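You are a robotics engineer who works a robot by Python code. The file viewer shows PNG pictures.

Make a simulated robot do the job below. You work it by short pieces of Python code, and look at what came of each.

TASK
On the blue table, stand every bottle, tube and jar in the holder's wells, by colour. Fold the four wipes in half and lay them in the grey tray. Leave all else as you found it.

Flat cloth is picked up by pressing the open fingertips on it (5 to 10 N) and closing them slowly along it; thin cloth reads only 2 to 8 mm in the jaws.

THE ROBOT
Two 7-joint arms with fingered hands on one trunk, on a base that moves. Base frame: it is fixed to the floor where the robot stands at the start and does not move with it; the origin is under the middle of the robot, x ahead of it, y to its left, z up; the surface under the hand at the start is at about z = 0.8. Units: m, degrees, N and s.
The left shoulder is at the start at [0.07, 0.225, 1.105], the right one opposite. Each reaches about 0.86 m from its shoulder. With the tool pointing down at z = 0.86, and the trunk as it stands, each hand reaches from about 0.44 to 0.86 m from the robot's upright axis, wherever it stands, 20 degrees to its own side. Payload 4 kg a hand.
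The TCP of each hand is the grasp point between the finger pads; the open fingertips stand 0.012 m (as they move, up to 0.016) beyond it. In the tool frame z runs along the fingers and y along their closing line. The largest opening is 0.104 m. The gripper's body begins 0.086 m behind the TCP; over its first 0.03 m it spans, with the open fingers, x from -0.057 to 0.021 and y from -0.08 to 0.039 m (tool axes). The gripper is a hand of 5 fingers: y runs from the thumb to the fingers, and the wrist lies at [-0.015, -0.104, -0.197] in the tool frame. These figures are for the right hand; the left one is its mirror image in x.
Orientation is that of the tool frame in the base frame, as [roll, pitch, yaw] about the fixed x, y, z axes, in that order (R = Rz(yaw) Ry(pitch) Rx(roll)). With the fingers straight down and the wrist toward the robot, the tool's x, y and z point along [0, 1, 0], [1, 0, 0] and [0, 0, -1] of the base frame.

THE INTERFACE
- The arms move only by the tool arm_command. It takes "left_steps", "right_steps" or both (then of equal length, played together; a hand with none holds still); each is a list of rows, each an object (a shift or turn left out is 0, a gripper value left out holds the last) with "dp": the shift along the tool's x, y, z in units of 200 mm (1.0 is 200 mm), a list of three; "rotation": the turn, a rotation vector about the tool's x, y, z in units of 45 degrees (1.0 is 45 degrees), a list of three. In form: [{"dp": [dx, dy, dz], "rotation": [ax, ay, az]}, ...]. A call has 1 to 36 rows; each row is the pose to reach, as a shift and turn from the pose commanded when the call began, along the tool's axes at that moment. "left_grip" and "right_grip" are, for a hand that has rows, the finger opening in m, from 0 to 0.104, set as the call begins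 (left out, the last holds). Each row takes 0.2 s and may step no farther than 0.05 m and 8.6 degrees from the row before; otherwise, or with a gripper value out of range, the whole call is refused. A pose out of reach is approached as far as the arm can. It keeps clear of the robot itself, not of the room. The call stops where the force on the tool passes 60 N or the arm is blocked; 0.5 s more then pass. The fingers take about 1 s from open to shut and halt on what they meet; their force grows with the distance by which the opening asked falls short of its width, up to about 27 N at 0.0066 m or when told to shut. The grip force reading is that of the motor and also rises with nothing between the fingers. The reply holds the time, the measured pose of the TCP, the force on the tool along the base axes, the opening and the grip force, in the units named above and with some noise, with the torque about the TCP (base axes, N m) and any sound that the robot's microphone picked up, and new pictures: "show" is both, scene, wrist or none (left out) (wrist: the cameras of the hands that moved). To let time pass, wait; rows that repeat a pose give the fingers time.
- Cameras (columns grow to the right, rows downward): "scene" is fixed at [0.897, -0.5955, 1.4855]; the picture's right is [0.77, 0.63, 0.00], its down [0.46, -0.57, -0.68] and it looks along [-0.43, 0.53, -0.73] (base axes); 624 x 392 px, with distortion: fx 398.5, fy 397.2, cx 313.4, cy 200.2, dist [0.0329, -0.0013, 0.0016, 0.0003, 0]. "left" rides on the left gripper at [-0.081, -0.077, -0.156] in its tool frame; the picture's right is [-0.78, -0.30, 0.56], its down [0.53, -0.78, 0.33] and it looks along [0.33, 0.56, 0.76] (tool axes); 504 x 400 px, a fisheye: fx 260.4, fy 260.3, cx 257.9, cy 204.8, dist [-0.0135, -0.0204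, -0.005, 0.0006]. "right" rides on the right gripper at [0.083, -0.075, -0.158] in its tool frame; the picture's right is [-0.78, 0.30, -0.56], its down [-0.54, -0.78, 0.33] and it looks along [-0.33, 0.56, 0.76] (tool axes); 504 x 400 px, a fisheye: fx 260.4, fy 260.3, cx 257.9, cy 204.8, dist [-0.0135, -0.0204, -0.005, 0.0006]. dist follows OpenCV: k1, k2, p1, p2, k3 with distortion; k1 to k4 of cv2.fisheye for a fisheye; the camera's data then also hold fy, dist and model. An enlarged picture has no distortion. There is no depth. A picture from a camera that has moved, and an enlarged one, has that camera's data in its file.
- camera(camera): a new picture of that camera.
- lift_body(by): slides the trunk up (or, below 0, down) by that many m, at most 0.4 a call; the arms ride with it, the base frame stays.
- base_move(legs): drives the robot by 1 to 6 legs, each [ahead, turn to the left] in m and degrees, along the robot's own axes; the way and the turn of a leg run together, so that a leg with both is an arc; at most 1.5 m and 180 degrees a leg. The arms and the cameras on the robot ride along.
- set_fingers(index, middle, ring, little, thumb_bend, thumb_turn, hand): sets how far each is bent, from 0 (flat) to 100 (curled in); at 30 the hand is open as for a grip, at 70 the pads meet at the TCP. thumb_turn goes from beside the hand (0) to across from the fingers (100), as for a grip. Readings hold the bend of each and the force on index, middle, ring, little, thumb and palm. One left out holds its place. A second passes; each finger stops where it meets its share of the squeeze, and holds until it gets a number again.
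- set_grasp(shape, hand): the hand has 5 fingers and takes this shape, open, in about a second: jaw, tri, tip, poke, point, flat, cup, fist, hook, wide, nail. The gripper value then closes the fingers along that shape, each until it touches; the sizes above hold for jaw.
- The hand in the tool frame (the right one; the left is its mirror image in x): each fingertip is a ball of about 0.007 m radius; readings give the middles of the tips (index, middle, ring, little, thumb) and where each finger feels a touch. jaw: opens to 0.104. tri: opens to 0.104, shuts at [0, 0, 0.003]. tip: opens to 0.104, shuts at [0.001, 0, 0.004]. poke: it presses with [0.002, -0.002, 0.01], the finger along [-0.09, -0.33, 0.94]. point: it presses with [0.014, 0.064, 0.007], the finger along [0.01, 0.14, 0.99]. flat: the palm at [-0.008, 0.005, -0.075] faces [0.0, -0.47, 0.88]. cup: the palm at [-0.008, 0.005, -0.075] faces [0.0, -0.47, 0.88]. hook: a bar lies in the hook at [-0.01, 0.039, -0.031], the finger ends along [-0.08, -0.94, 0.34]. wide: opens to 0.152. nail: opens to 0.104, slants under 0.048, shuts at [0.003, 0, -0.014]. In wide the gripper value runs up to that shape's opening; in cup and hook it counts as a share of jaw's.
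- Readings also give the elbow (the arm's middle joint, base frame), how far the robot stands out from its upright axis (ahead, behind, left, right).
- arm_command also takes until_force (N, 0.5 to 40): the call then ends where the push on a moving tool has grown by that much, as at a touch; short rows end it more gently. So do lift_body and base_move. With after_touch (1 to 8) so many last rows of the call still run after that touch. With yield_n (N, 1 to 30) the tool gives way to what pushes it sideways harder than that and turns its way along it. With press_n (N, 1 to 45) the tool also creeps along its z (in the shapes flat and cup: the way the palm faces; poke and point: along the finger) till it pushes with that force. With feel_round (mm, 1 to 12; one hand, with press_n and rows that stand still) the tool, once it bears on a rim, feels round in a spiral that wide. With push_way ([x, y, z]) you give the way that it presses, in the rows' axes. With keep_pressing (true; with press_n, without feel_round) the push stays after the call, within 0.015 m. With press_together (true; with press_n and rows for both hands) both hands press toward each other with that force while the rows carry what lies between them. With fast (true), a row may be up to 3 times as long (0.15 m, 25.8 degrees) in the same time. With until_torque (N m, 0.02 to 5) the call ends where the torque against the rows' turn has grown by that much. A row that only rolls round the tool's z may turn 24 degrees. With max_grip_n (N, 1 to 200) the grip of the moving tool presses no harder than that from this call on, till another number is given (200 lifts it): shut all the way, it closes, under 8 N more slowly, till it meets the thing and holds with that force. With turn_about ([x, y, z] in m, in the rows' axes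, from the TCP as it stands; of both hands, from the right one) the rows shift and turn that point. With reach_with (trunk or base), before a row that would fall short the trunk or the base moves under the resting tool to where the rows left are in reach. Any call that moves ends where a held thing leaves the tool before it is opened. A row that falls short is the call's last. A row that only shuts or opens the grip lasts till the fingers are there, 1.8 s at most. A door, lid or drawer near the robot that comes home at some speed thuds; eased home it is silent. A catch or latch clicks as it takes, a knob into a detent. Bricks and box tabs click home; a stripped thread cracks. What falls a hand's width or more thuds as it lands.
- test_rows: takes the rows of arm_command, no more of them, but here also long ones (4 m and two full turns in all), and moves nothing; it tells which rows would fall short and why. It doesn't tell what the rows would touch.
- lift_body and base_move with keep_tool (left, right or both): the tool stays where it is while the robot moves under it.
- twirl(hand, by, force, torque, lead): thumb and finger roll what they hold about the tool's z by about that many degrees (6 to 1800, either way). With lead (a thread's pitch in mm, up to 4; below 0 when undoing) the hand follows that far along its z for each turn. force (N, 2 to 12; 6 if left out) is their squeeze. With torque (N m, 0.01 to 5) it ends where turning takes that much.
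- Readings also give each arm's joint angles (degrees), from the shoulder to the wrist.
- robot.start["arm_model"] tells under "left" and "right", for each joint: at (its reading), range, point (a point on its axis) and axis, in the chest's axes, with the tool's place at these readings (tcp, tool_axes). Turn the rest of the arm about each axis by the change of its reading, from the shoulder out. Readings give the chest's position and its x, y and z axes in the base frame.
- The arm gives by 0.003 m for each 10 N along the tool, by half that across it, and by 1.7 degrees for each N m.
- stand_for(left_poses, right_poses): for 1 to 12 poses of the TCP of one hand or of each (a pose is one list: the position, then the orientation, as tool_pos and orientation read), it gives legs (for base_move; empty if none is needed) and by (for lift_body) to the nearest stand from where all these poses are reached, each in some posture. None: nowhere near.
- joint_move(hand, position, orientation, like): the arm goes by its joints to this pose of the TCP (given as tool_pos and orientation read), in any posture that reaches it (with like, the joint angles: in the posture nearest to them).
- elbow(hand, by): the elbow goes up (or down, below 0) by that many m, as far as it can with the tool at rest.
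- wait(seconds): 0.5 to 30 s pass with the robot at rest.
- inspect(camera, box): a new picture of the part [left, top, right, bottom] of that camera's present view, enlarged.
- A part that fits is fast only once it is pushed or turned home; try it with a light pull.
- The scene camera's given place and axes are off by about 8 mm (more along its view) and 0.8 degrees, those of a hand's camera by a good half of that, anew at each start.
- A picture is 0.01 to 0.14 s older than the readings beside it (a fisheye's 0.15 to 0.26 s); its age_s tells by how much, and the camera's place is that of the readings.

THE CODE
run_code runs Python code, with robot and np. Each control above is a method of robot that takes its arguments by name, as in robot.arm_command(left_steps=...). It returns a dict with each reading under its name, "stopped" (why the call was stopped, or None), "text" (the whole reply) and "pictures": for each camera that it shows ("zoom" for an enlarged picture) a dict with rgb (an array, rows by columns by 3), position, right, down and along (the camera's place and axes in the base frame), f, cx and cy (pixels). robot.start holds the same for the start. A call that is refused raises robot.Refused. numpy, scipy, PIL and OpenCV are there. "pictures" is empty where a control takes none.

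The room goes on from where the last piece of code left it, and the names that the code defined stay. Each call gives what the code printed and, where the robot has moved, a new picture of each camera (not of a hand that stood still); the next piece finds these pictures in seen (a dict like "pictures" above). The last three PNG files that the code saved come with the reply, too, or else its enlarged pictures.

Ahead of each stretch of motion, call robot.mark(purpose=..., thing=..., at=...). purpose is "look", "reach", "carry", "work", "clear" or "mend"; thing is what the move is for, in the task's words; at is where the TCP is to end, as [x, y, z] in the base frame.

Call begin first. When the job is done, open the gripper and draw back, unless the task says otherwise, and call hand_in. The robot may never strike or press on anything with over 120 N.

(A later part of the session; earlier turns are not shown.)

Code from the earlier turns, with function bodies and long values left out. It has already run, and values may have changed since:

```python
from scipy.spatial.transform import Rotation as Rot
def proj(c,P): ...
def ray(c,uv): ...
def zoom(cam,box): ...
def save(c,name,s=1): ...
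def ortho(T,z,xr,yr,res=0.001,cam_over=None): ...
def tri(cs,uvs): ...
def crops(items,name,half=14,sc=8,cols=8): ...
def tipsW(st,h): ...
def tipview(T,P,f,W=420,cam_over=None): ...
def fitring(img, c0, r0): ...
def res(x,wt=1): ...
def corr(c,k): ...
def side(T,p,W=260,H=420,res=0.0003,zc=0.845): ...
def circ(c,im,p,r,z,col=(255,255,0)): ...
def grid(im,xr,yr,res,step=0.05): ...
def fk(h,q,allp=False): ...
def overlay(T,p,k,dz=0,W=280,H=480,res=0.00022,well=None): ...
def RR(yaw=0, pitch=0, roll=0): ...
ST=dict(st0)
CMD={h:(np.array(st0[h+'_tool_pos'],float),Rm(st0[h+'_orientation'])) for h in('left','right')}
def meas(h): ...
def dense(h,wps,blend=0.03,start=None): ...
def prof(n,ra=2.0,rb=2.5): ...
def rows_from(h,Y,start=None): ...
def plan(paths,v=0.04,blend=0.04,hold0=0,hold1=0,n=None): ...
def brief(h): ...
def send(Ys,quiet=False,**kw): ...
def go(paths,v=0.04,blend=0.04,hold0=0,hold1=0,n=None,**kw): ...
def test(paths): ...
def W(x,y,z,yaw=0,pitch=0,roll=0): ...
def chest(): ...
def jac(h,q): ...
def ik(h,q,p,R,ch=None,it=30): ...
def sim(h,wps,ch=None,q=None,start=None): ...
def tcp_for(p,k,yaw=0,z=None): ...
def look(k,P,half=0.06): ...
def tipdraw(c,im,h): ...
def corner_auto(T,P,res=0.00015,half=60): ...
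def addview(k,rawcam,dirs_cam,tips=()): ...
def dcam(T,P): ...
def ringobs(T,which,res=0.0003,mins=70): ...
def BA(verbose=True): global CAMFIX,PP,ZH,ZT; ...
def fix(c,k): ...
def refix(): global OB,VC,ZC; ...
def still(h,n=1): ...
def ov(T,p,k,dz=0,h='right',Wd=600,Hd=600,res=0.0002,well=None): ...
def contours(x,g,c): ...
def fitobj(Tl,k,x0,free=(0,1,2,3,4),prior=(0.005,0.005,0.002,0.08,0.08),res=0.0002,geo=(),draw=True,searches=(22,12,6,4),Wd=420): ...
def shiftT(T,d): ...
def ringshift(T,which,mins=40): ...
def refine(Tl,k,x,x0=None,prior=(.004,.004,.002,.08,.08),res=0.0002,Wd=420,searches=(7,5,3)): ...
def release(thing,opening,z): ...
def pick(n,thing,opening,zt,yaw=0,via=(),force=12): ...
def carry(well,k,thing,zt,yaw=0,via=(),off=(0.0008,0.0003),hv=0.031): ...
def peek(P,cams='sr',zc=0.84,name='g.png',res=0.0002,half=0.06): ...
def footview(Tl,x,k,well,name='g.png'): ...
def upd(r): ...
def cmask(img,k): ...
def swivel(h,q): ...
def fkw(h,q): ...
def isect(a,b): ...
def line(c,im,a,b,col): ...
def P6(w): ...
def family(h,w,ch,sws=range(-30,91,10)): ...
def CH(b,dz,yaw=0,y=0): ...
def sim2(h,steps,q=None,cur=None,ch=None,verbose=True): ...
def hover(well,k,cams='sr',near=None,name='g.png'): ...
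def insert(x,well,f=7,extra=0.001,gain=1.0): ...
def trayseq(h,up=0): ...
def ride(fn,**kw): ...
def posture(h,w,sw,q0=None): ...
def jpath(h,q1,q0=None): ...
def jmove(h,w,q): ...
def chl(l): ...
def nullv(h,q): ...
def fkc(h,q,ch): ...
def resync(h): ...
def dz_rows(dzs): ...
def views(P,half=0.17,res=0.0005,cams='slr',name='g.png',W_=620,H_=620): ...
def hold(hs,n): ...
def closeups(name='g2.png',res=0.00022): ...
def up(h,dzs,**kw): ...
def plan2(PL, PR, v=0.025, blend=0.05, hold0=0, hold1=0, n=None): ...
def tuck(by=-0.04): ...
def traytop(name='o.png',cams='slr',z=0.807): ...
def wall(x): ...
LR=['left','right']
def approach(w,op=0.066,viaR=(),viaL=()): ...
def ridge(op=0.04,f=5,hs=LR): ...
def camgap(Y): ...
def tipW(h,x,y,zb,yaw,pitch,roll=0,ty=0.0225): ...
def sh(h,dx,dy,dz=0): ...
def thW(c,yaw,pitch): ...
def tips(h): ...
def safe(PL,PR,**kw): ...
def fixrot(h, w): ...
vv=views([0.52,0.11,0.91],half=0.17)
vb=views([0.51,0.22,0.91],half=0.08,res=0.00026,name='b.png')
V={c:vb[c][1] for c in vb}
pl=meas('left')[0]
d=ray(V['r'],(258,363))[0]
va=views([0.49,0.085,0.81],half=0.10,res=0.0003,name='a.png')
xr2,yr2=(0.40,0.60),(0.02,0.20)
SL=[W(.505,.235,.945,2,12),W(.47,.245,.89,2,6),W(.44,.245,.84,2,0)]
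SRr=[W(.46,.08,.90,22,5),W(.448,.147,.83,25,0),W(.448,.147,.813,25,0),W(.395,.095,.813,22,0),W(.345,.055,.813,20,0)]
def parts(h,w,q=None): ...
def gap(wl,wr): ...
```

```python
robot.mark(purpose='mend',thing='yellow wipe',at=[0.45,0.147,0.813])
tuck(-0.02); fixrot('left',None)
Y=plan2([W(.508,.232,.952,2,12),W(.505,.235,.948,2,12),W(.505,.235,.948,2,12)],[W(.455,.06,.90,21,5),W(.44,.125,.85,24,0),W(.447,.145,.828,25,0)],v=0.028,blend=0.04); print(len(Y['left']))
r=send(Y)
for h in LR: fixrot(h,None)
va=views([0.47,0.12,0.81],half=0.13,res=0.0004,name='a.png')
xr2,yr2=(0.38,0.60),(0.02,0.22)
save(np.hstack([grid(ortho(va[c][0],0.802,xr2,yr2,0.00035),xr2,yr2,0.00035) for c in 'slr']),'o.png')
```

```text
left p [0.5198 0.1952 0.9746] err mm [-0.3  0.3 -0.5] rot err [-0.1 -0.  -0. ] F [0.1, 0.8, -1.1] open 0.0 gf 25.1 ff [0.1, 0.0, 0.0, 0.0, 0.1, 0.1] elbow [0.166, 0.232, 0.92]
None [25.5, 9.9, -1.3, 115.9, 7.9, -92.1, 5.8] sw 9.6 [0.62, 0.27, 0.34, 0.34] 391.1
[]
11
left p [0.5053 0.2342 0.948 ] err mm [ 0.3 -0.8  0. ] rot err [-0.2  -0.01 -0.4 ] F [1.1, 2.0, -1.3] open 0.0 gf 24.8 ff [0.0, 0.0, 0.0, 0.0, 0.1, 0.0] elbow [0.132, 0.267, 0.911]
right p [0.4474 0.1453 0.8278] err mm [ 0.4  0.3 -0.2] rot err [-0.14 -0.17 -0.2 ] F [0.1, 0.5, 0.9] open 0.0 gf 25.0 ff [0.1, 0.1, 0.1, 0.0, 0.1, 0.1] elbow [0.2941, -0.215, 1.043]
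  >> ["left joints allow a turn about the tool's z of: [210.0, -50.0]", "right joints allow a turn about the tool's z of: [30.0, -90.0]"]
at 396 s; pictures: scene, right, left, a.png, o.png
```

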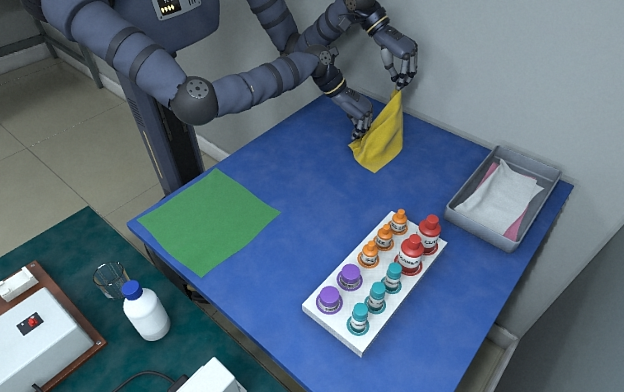

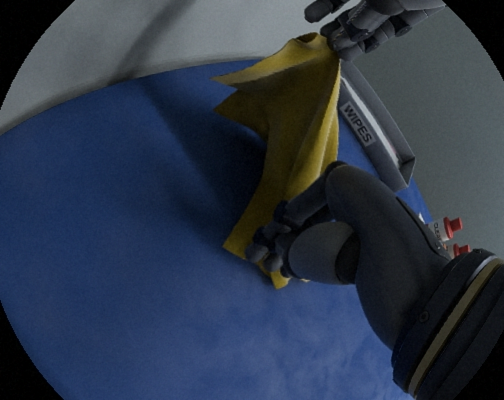

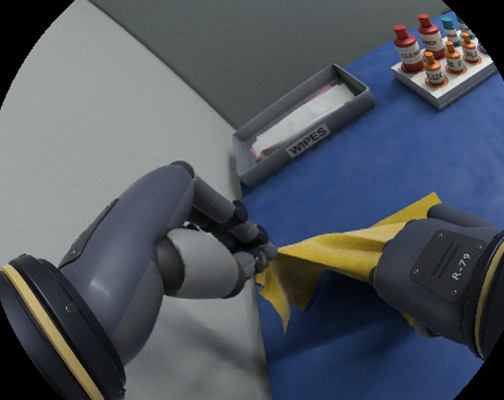

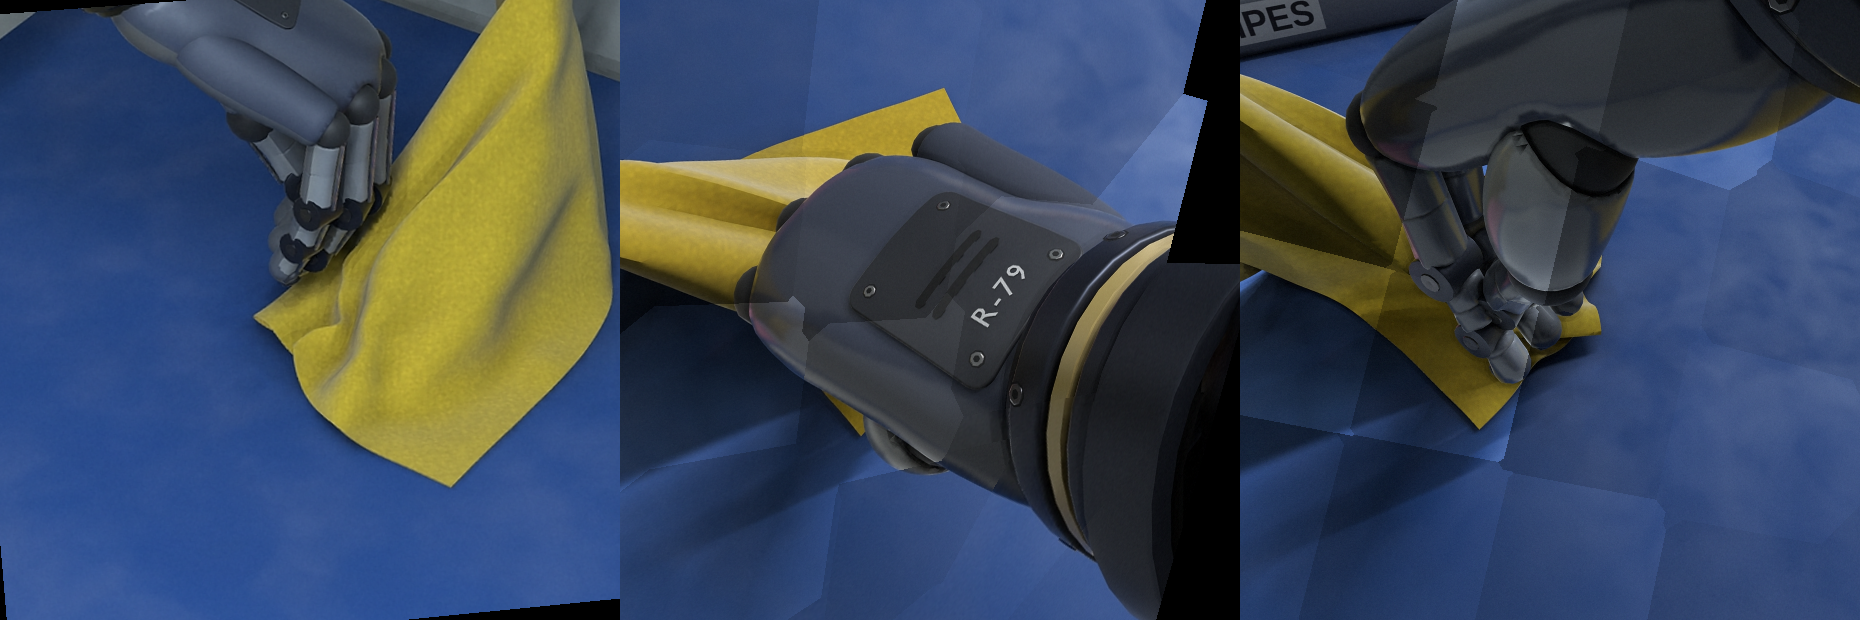

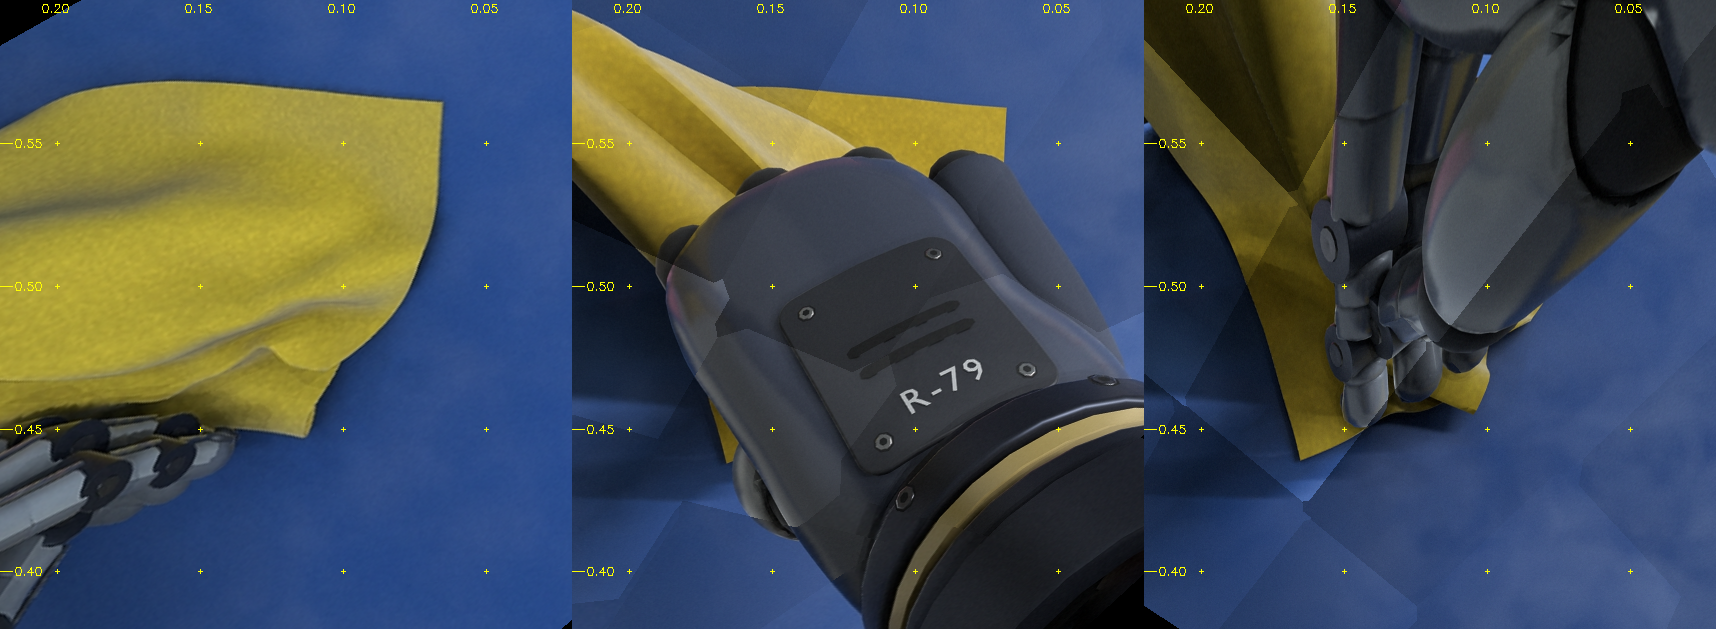

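```python
robot.mark(purpose='mend',thing='yellow wipe',at=[0.341,0.065,0.813])
r=go({'right':[W(.451,.150,.820,25,0),W(.451,.150,.8128,25,0)]},n=3)
r=send(hold(['right'],2),press_n=4); fixrot('right',None); print(tips('right'))
z=CMD['right'][0][2]
Y=plan2([W(.434,.248,.84,2,0)],[W(.341,.065,z,20,0)],v=0.014); print(len(Y['left']))
r=send(Y)
for h in LR: fixrot(h,None)
vv=views([0.45,0.15,0.81],half=0.19)
xr,yr=(0.31,0.60),(0.01,0.32)
save(np.hstack([grid(ortho(vv[c][0],0.802,xr,yr,0.0005),xr,yr,0.0005) for c in 'slr']),'o.png')
```

```text
right p [0.4512 0.149  0.813 ] err mm [ 0.2 -1.   0.2] rot err [0.27 0.13 0.3 ] F [2.4, -0.3, -0.1] open 0.0 gf 25.3 ff [0.1, 0.0, 0.0, 0.1, 0.0, 0.0] elbow [0.289, -0.211, 1.038]
  >> ["right joints allow a turn about the tool's z of: [30.0, -90.0]"]
right p [0.4514 0.1494 0.8103] err mm [ 0.4 -0.6 -2.5] rot err [0.27 0.13 0.3 ] F [2.0, -0.1, 0.7] open 0.0 gf 24.8 ff [0.0, 0.0, 0.0, 0.0, 0.1, 0.0] elbow [0.289, -0.21, 1.037]
  >> ["right joints allow a turn about the tool's z of: [30.0, -90.0]"]
[[0.4475, 0.1542, 0.8081], [0.455, 0.139, 0.8106], [0.4677, 0.1555, 0.8166]]
13
left p [0.434  0.2483 0.8401] err mm [0.  0.3 0.1] rot err [ 0.01 -0.3   0.4 ] F [0.4, 1.1, -1.0] open 0.0 gf 25.2 ff [0.0, 0.1, 0.1, 0.0, 0.0, 0.0] elbow [0.0541, 0.271, 0.892]
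right p [0.3407 0.0646 0.8097] err mm [-0.3 -0.4 -0.6] rot err [-0.06 -0.13  0.1 ] F [0.9, 1.2, -0.1] open 0.0 gf 24.7 ff [0.0, 0.1, 0.0, 0.0, 0.0, 0.0] elbow [0.27, -0.295, 1.0]
  >> ["left joints allow a turn about the tool's z of: [210.0, -80.0]", "right joints allow a turn about the tool's z of: [80.0, -180.0]"]
at 402 s; pictures: scene, right, left, g.png, o.png
```

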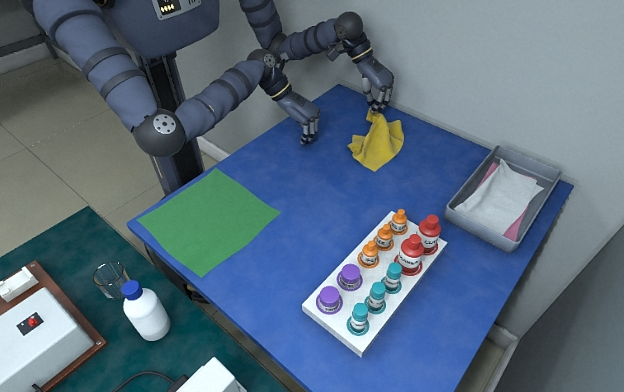

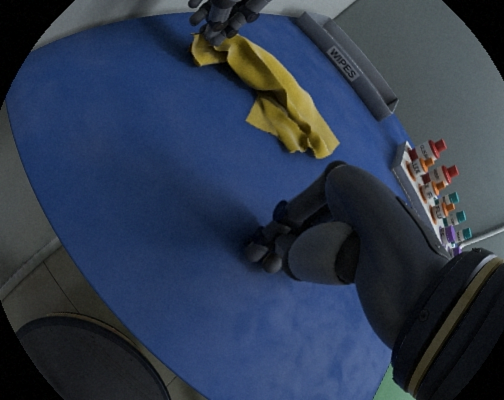

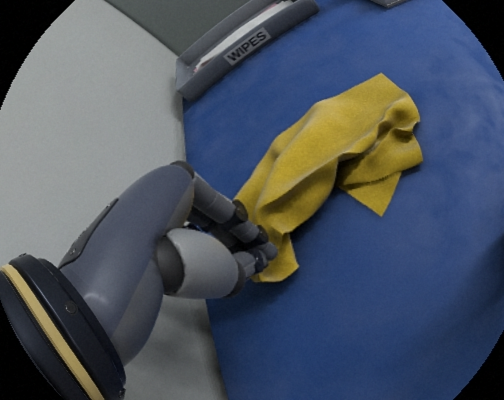

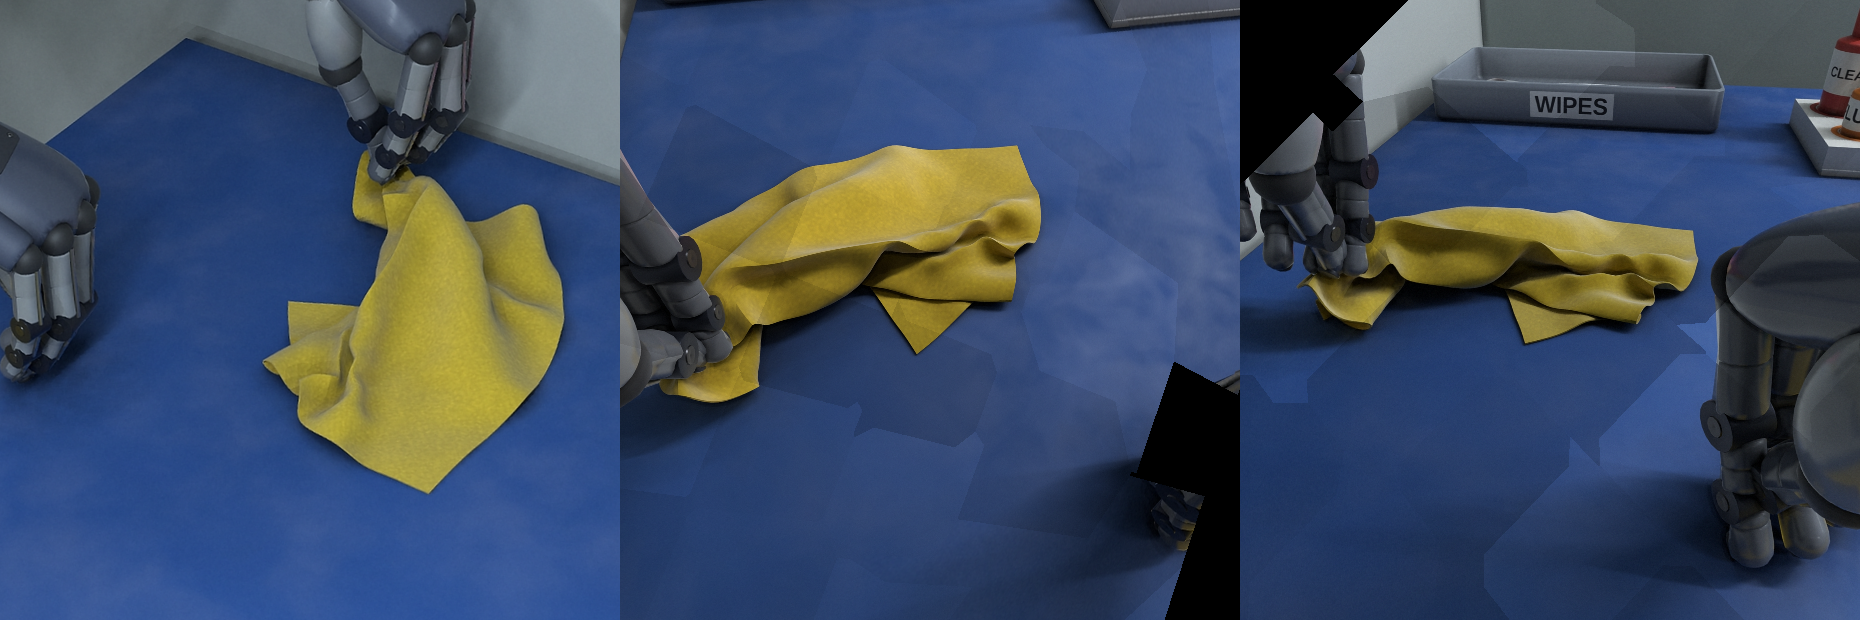

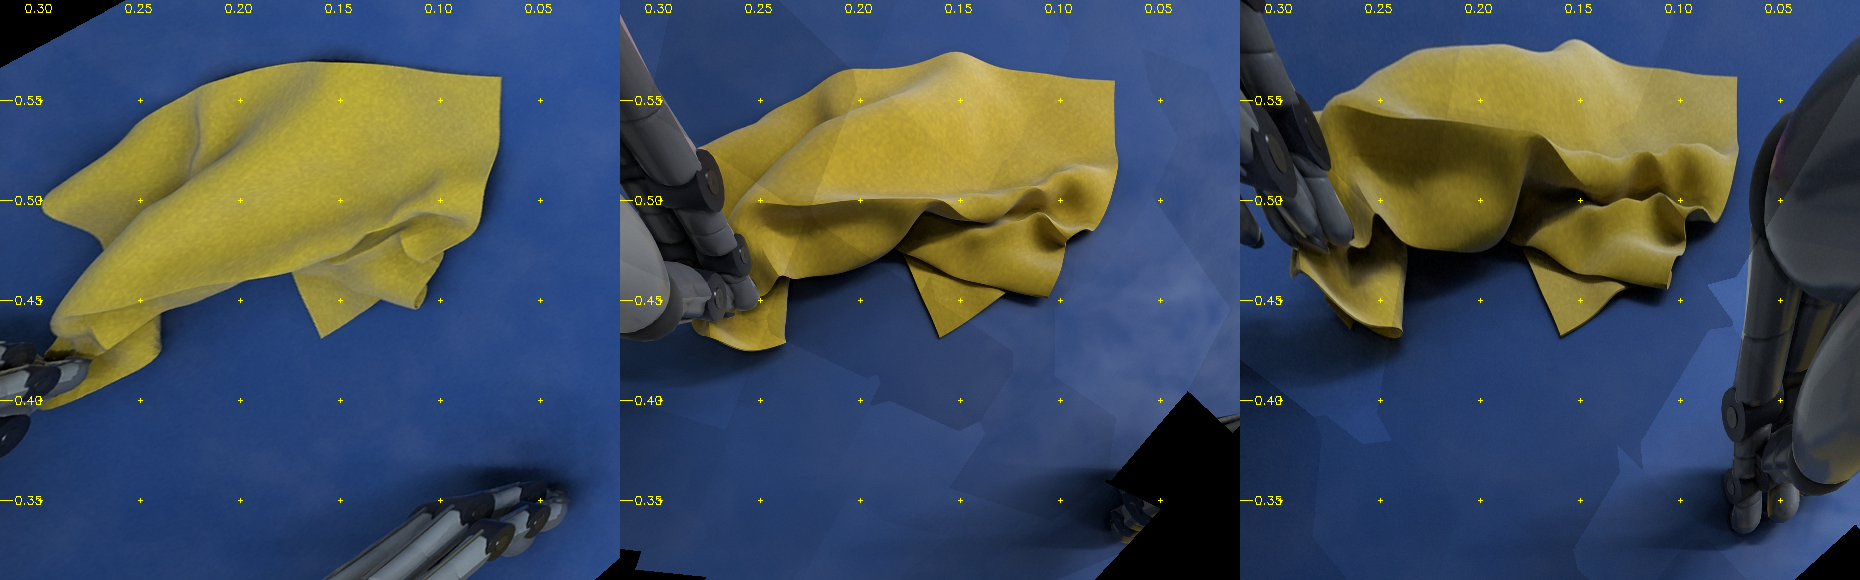

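```python
import inspect as _ins
vv=views([0.46,0.17,0.805],0.2,0.0006,'slr','g.png')
xr=(0.28,0.62);yr=(0.0,0.34)
save(np.hstack([grid(ortho(vv[c][0],0.801,xr,yr,0.00055),xr,yr,0.00055) for c in 'slr']),'o.png')
for h in LR: brief(h); print(tips(h))
save(robot.camera(camera='scene')['pictures']['scene']['rgb'],'s.png')
```

```text
left p [0.434  0.2483 0.8401] err mm [0. 0. 0.] rot err [0. 0. 0.] F [0.4, 1.1, -1.0] open 0.0 gf 25.2 ff [0.0, 0.1, 0.1, 0.0, 0.0, 0.0] elbow [0.0541, 0.271, 0.892]
[[0.4372, 0.2426, 0.8377], [0.437, 0.2585, 0.837], [0.4362, 0.2493, 0.8394]]
right p [0.3407 0.0646 0.8097] err mm [0. 0. 0.] rot err [0. 0. 0.] F [0.9, 1.2, -0.1] open 0.0 gf 24.7 ff [0.0, 0.1, 0.0, 0.0, 0.0, 0.0] elbow [0.27, -0.295, 1.0]
[[0.3368, 0.0679, 0.8076], [0.339, 0.0539, 0.8108], [0.3574, 0.0692, 0.816]]
at 402 s; pictures: g.png, o.png, s.png
```

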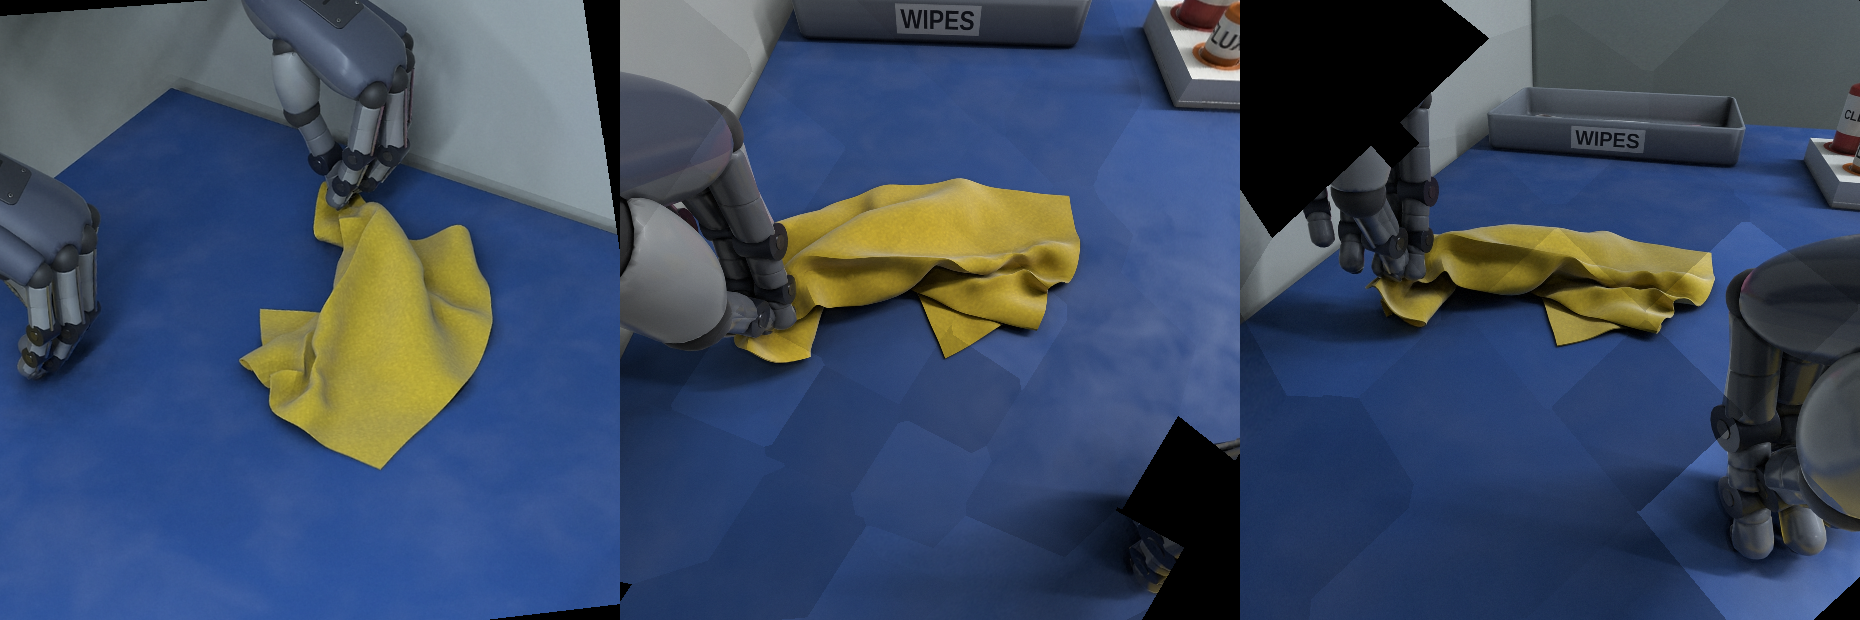

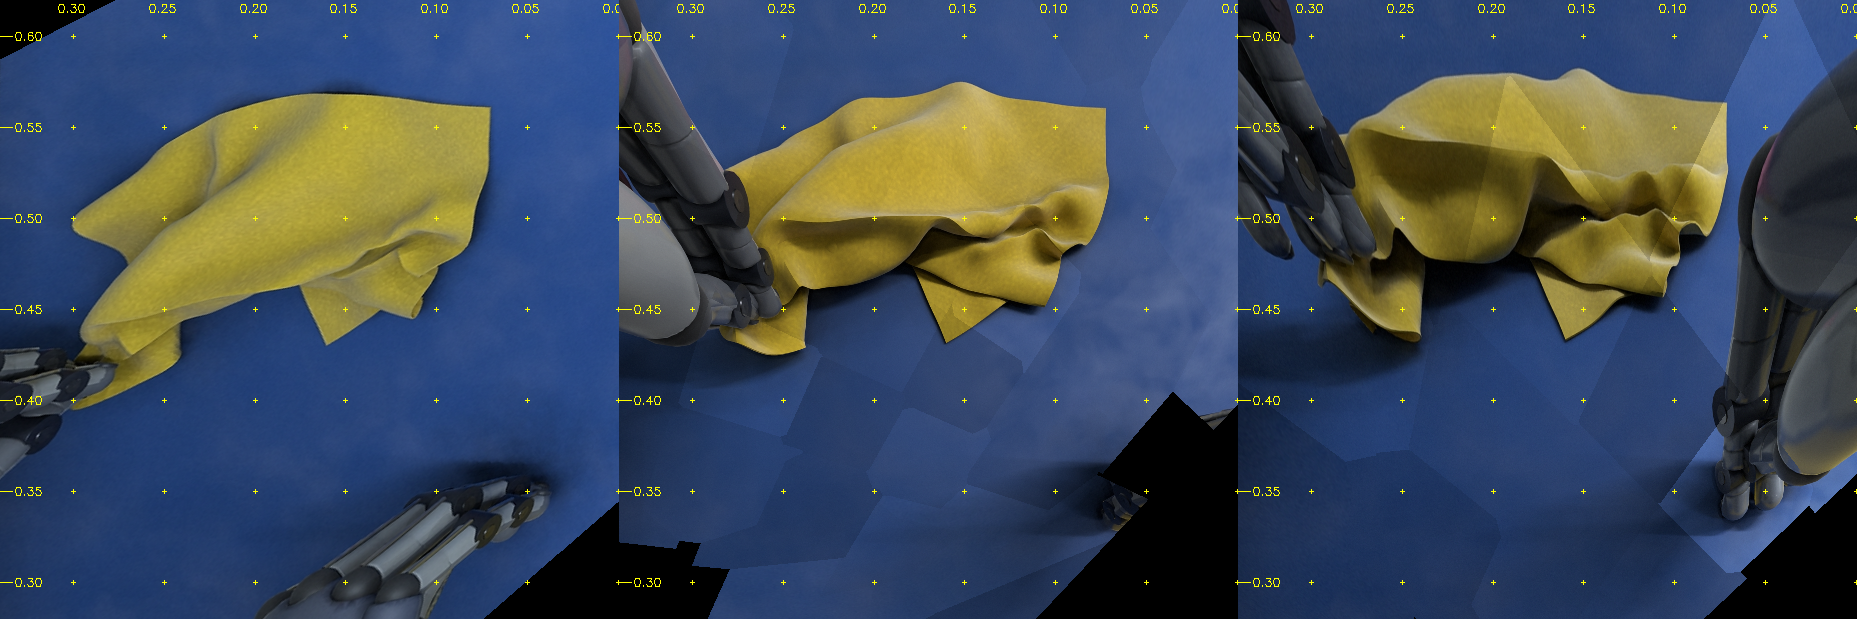

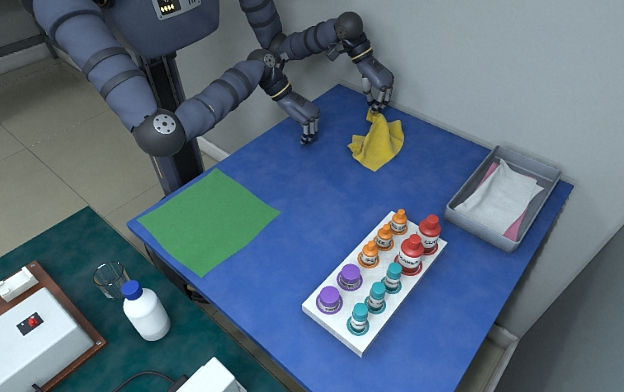

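```python
vv=views([0.485,0.11,0.805],0.08,0.00022,'slr','g.png')
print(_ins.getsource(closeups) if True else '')
```

```text
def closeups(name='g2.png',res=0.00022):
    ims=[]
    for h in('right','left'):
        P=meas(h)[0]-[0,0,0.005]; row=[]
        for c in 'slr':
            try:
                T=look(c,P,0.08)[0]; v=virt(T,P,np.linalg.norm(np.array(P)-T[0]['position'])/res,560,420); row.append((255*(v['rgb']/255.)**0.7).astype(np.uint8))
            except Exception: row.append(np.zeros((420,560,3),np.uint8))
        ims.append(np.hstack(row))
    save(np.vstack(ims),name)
at 402 s; pictures: g.png
```

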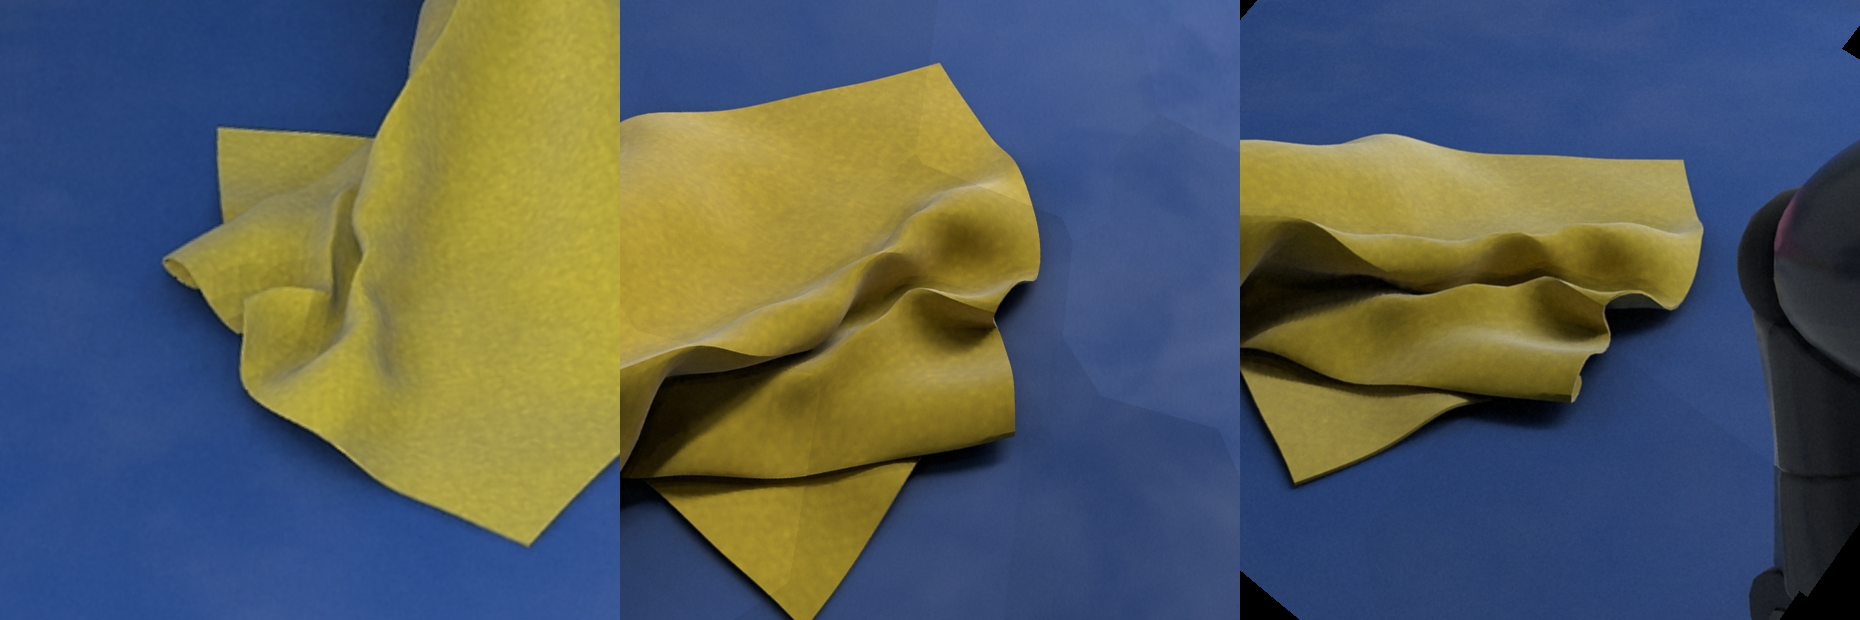

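```python
for yaw in (10,20,35,50,65,80):
    for pitch in (-10,):
        w=tipW('right',0.447,0.157,0.8012,yaw,pitch); print(yaw,w[0].round(3),gap(CMD['left'],w))
print(tri([vv[c][1] for c in 'lr'],[(185,622),(55,484)]))
print(tri([vv[c][1] for c in 'slr'],[(218,128),(185,622),(55,484)]))
print(tri([vv[c][1] for c in 'slr'],[(165,262),(395,433),(335,400)]))
print(tri([vv[c][1] for c in 'slr'],[(243,385),(415,280),(436,308)]))
print(tri([vv[c][1] for c in 'slr'],[(528,546),(320,64),(443,160)]))
```

```text
10 [0.427 0.147 0.817] [(np.float64(-0.026), 'hand', 'cam'), (np.float64(-0.023), 'cam', 'hand'), (np.float64(-0.018), 'cam', 'mount')]
20 [0.429 0.144 0.817] [(np.float64(-0.024), 'cam', 'mount'), (np.float64(-0.018), 'mount', 'mount'), (np.float64(-0.01), 'cam', 'hand')]
35 [0.433 0.14  0.817] [(np.float64(-0.027), 'cam', 'mount'), (np.float64(-0.019), 'mount', 'mount'), (np.float64(-0.013), 'cam', 'cam')]
50 [0.438 0.137 0.817] [(np.float64(-0.017), 'cam', 'cam'), (np.float64(-0.012), 'cam', 'mount'), (np.float64(-0.009), 'mount', 'cam')]
65 [0.443 0.135 0.817] [(np.float64(-0.001), 'cam', 'cam'), (np.float64(0.007), 'cam', 'mount'), (np.float64(0.007), 'mount', 'cam')]
80 [0.449 0.135 0.817] [(np.float64(0.02), 'cam', 'cam'), (np.float64(0.028), 'cam', 'mount'), (np.float64(0.028), 'mount', 'cam')]
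(array([0.4326, 0.1597, 0.8016]), [0.1, 0.1])
(array([0.4318, 0.1594, 0.8023]), [0.6, 0.6, 0.2])
(array([0.4496, 0.1068, 0.8064]), [0.2, 0.7, 0.7])
(array([0.4845, 0.0829, 0.8036]), [0.6, 1.6, 1.6])
(array([0.5611, 0.0716, 0.8009]), [0.6, 0.9, 1.1])
at 402 s; pictures: none, as the robot has not moved
```

```python
res_=[]
for ly in (2,-10,-20):
  for lr in (0,-8,-15):
    for lp in (0,10,20):
      wl=W(0.434,0.258,0.84,ly,lp,lr)
      for ry in (20,35,50):
        for rr in (0,8):
          w=tipW('right',0.447,0.157,0.8012,ry,-10,rr); res_.append((float(gap(wl,w)[0][0]),ly,lr,lp,ry,rr))
res_.sort(reverse=True)
for r_ in res_[:50]: print(r_)
for ly,lp,lr in ((-20,0,0),(-10,0,-8),(-20,0,-8),(-10,10,-8),(-20,10,-8)):
    print(ly,lp,lr); sim2('left',[W(0.434,0.258,0.84,ly,lp,lr)])
```

```text
(0.089, -20, -15, 20, 50, 8)
(0.084, -20, -8, 20, 50, 8)
(0.083, -20, -15, 10, 50, 8)
(0.082, -20, -15, 20, 35, 8)
(0.081, -10, -15, 20, 50, 8)
(0.08, -20, -15, 20, 50, 0)
(0.075, -20, 0, 20, 50, 8)
(0.069, -20, -8, 20, 35, 8)
(0.069, -20, -15, 0, 50, 8)
(0.067, -20, -8, 10, 50, 8)
(0.067, -20, -15, 20, 20, 8)
(0.066, -10, -8, 20, 50, 8)
(0.065, -20, -8, 20, 50, 0)
(0.065, -20, -15, 10, 50, 0)
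(0.064, -10, -15, 10, 50, 8)
(0.062, -10, -15, 20, 35, 8)
(0.062, -20, -15, 10, 35, 8)
(0.06, -20, 0, 20, 35, 8)
(0.059, -10, -15, 20, 50, 0)
(0.058, -20, -15, 20, 35, 0)
(0.057, -20, -8, 20, 20, 8)
(0.057, -20, -15, 0, 50, 0)
(0.055, 2, -15, 20, 50, 8)
(0.054, -10, -15, 0, 50, 8)
(0.053, -10, 0, 20, 50, 8)
(0.052, -20, 0, 20, 20, 8)
(0.052, -20, 0, 10, 50, 8)
(0.051, -20, 0, 20, 50, 0)
(0.05, -10, -15, 20, 20, 8)
(0.05, -20, -8, 0, 50, 8)
(0.049, -10, -8, 20, 35, 8)
(0.047, -20, -8, 10, 50, 0)
(0.047, -20, -8, 10, 35, 8)
(0.047, -20, -15, 0, 35, 8)
(0.046, -10, -8, 10, 50, 8)
(0.046, -10, -15, 10, 50, 0)
(0.045, -20, -8, 20, 35, 0)
(0.044, -10, -15, 0, 50, 0)
(0.044, -20, -15, 20, 20, 0)
(0.044, -20, -15, 10, 20, 8)
(0.043, -10, -15, 10, 35, 8)
(0.042, -10, -8, 20, 50, 0)
(0.041, 2, -15, 10, 50, 8)
(0.041, -10, -8, 20, 20, 8)
(0.041, -20, -15, 10, 35, 0)
(0.04, -10, 0, 20, 35, 8)
(0.039, 2, -8, 20, 50, 8)
(0.038, 2, -15, 20, 35, 8)
(0.038, 2, -15, 0, 50, 8)
(0.038, -10, -15, 20, 35, 0)
-20 0 0
[0.434 0.258 0.84 ] q [  6  25   6 111  37 -82 -14] sw 27 e 0.000 elb [0.06 0.32 0.91] wall -0.004 tab 0.047 chest 0.089 lim 28
-10 0 -8
[0.434 0.258 0.84 ] q [  6  22  10 110  37 -83  -7] sw 22 e 0.000 elb [0.06 0.3  0.9 ] wall 0.000 tab 0.046 chest 0.088 lim 29
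-20 0 -8
[0.434 0.258 0.84 ] q [  7  25  10 107  45 -84 -16] sw 25 e 0.000 elb [0.07 0.32 0.91] wall -0.016 tab 0.046 chest 0.088 lim 28
-10 10 -8
[0.434 0.258 0.84 ] q [ -2  21  13 114  40 -70 -11] sw 24 e 0.000 elb [0.02 0.3  0.9 ] wall -0.005 tab 0.044 chest 0.087 lim 27
-20 10 -8
[0.434 0.258 0.84 ] q [  0  25  13 109  51 -72 -20] sw 27 e 0.000 elb [0.03 0.32 0.91] wall -0.026 tab 0.045 chest 0.088 lim 28
at 402 s; pictures: none, as the robot has not moved
```

```python
def pokeW(x,y,zb,yaw,pitch,roll=0,h='right'):
    R=RR(yaw,pitch,roll); t=np.array([0.002 if h=='right' else -0.002,-0.002,0.003]); return (np.array([x,y,zb+0.007])-R@t,R)
for yaw in (35,50,60,70):
    for pitch,roll in ((5,8),(10,8),(10,15),(5,15),(15,15)):
        w=pokeW(0.447,0.157,0.8012,yaw,pitch,roll); print(yaw,pitch,roll,gap(CMD['left'],w)[:2])
```

```text
35 5 8 [(np.float64(-0.007), 'cam', 'cam'), (np.float64(0.001), 'cam', 'mount')]
35 10 8 [(np.float64(0.009), 'cam', 'cam'), (np.float64(0.017), 'cam', 'mount')]
35 10 15 [(np.float64(0.009), 'cam', 'cam'), (np.float64(0.017), 'cam', 'mount')]
35 5 15 [(np.float64(-0.006), 'cam', 'cam'), (np.float64(0.002), 'cam', 'mount')]
35 15 15 [(np.float64(0.024), 'cam', 'cam'), (np.float64(0.032), 'cam', 'mount')]
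50 5 8 [(np.float64(0.006), 'cam', 'cam'), (np.float64(0.014), 'cam', 'mount')]
50 10 8 [(np.float64(0.022), 'cam', 'cam'), (np.float64(0.03), 'cam', 'mount')]
50 10 15 [(np.float64(0.027), 'cam', 'cam'), (np.float64(0.035), 'cam', 'mount')]
50 5 15 [(np.float64(0.013), 'cam', 'cam'), (np.float64(0.021), 'cam', 'mount')]
50 15 15 [(np.float64(0.042), 'cam', 'cam'), (np.float64(0.05), 'cam', 'mount')]
60 5 8 [(np.float64(0.019), 'cam', 'cam'), (np.float64(0.027), 'cam', 'mount')]
60 10 8 [(np.float64(0.034), 'cam', 'cam'), (np.float64(0.042), 'cam', 'mount')]
60 10 15 [(np.float64(0.041), 'cam', 'cam'), (np.float64(0.049), 'cam', 'mount')]
60 5 15 [(np.float64(0.027), 'cam', 'cam'), (np.float64(0.035), 'cam', 'mount')]
60 15 15 [(np.float64(0.056), 'cam', 'cam'), (np.float64(0.063), 'hand', 'hand')]
70 5 8 [(np.float64(0.033), 'cam', 'cam'), (np.float64(0.041), 'cam', 'mount')]
70 10 8 [(np.float64(0.048), 'cam', 'cam'), (np.float64(0.052), 'hand', 'hand')]
70 10 15 [(np.float64(0.055), 'cam', 'cam'), (np.float64(0.057), 'hand', 'hand')]
70 5 15 [(np.float64(0.041), 'cam', 'cam'), (np.float64(0.049), 'cam', 'mount')]
70 15 15 [(np.float64(0.061), 'hand', 'hand'), (np.float64(0.069), 'cam', 'cam')]
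at 402 s; pictures: none, as the robot has not moved
```

```python
wA=W(0.35,0.07,0.84,28,3,2); wB=pokeW(0.4465,0.157,0.8012+0.02,55,12,8); wC=pokeW(0.4465,0.157,0.8012,55,12,8); wD=pokeW(0.338,0.085,0.8012,55,12,8)
sim2('right',[wA,wB,wC,wD])
Y=plan({'right':[wA,W(0.41,0.115,0.85,50,11,7),wB]},0.035)['right']
print([gap(CMD['left'],(y[:3],CMD['right'][1]@Rot.from_rotvec(y[3:]).as_matrix()))[0][0] for y in Y])
robot.mark(purpose='mend',thing='yellow wipe',at=wC[0].tolist())
r=go({'right':[wA]},v=0.03)
r=upd(robot.set_grasp(shape='poke',hand='right')); print(r['stopped'],ST['right_fingertips'])
r=go({'right':[W(0.41,0.115,0.85,50,11,7),wB]},v=0.035)
p,R=meas('right'); print((np.array(ST['right_fingertips'])@R.T+p).round(4))
vv=views([0.45,0.15,0.81],0.08,0.0003,'slr','g.png')
```

```text
[0.35 0.07 0.84] q [ 55  10 -90 108  18 -79  72] sw 65 e 0.000 elb [ 0.28 -0.31  1.02] wall 0.314 tab 0.160 chest 0.071 lim 32
[0.449 0.157 0.831] q [ 65   4 -94  76  49 -32  34] sw 78 e 0.000 elb [ 0.31 -0.27  1.06] wall 0.301 tab 0.174 chest 0.067 lim 27
[0.449 0.157 0.811] q [ 63   3 -95  73  48 -30  33] sw 78 e 0.000 elb [ 0.31 -0.27  1.05] wall 0.301 tab 0.206 chest 0.064 lim 26
[0.341 0.085 0.811] q [ 53  19 -92 105  25 -42  48] sw 70 e 0.000 elb [ 0.27 -0.36  1.01] wall 0.315 tab 0.165 chest 0.070 lim 29
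[np.float64(0.085), np.float64(0.087), np.float64(0.079), np.float64(0.071), np.float64(0.066), np.float64(0.062), np.float64(0.061), np.float64(0.044), np.float64(0.031), np.float64(0.027)]
right p [0.3494 0.0702 0.8404] err mm [-0.6  0.2  0.4] rot err [-0.18 -0.09 -0.3 ] F [1.5, -0.9, -0.5] open 0.0 gf 24.7 ff [0.0, 0.0, 0.0, 0.0, 0.0, 0.0] elbow [0.282, -0.311, 1.018]
  >> ["right joints allow a turn about the tool's z of: [50.0, -190.0]"]
None [[0.0013, 0.0055, 0.0035], [-0.0091, -0.0028, -0.0415], [-0.0251, -0.0072, -0.0518], [-0.0387, -0.0092, -0.055], [0.0103, 0.0006, -0.0378]]
right p [0.4494 0.1569 0.8313] err mm [0.1 0.1 0.1] rot err [-0.22 -0.12 -0.36] F [1.5, -1.0, 0.6] open 0.0 gf 0.1 ff [0.0, 0.0, 0.0, 0.1, 0.0, 0.0] elbow [0.311, -0.273, 1.066]
  >> ["right joints allow a turn about the tool's z of: [70.0, -10.0]"]
[[0.4475 0.1577 0.8276]
 [0.4551 0.1375 0.8753]
 [0.4652 0.124  0.8795]
 [0.4745 0.1143 0.8838]
 [0.443  0.1472 0.8714]]
at 407 s; pictures: scene, right, g.png
```

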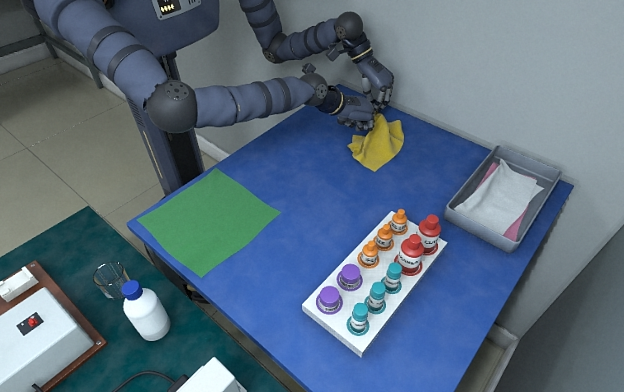

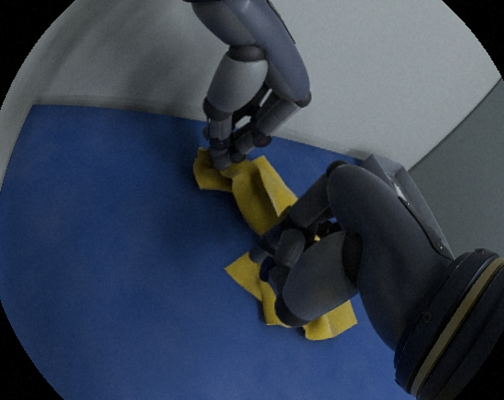

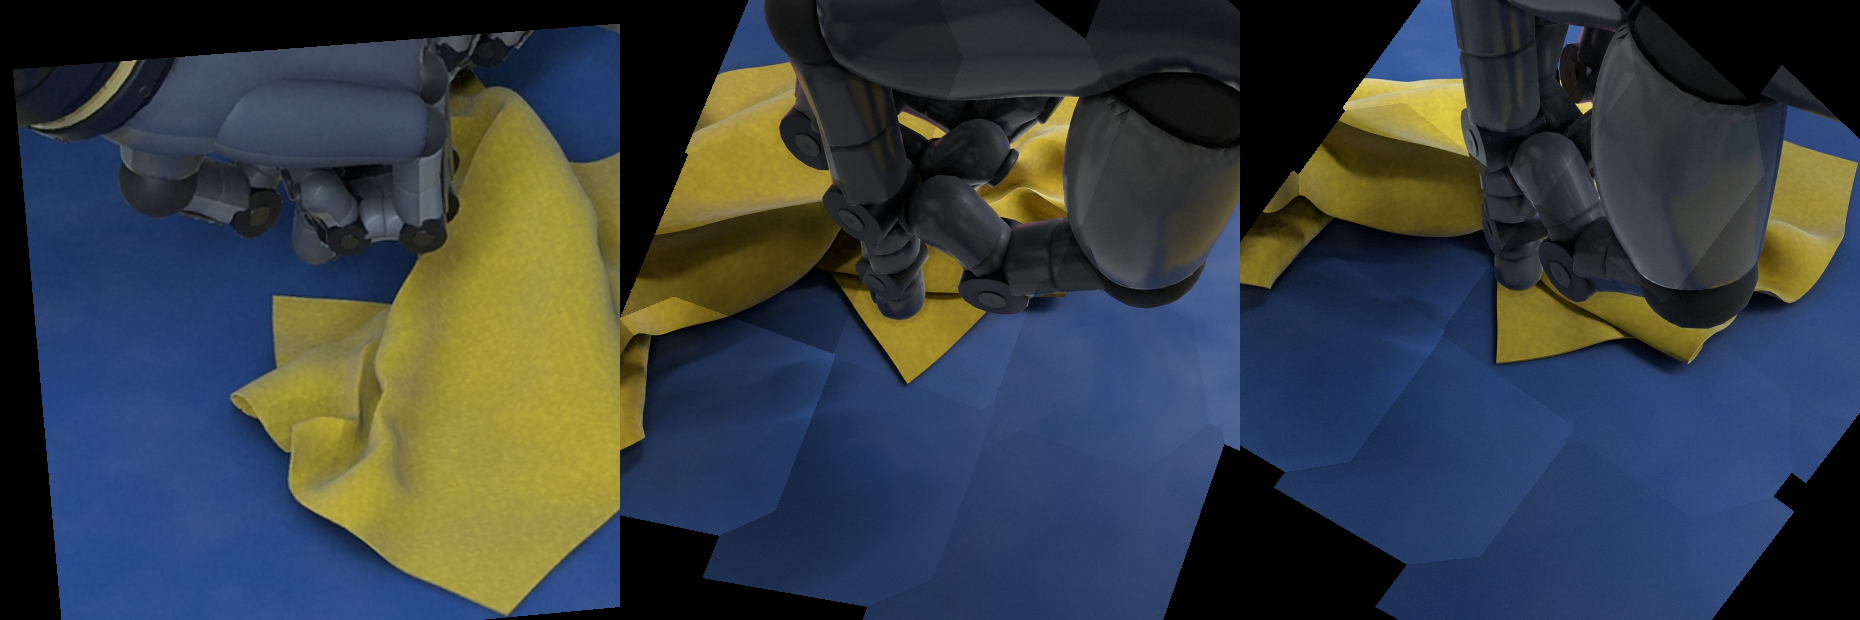

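```python
r=go({'right':[sh('right',-0.0015,-0.0005,-0.0205)]},n=4,hold1=1)
p,R=meas('right'); print((np.array(ST['right_fingertips'])@R.T+p).round(4)[0],ST['right_touches'] if 'right_touches' in ST else '')
vv=views([0.45,0.15,0.81],0.08,0.0003,'slr','g.png')
```

```text
right p [0.4482 0.1566 0.8103] err mm [ 0.4  0.3 -0.4] rot err [-0.22 -0.12 -0.36] F [1.8, 0.2, 1.6] open 0.0 gf 0.0 ff [0.0, 0.1, 0.0, 0.0, 0.0, 0.0] elbow [0.305, -0.269, 1.055]
  >> ["right joints allow a turn about the tool's z of: [70.0, -10.0]"]
[0.4463 0.1574 0.8066]
at 408 s; pictures: scene, right, g.png
```

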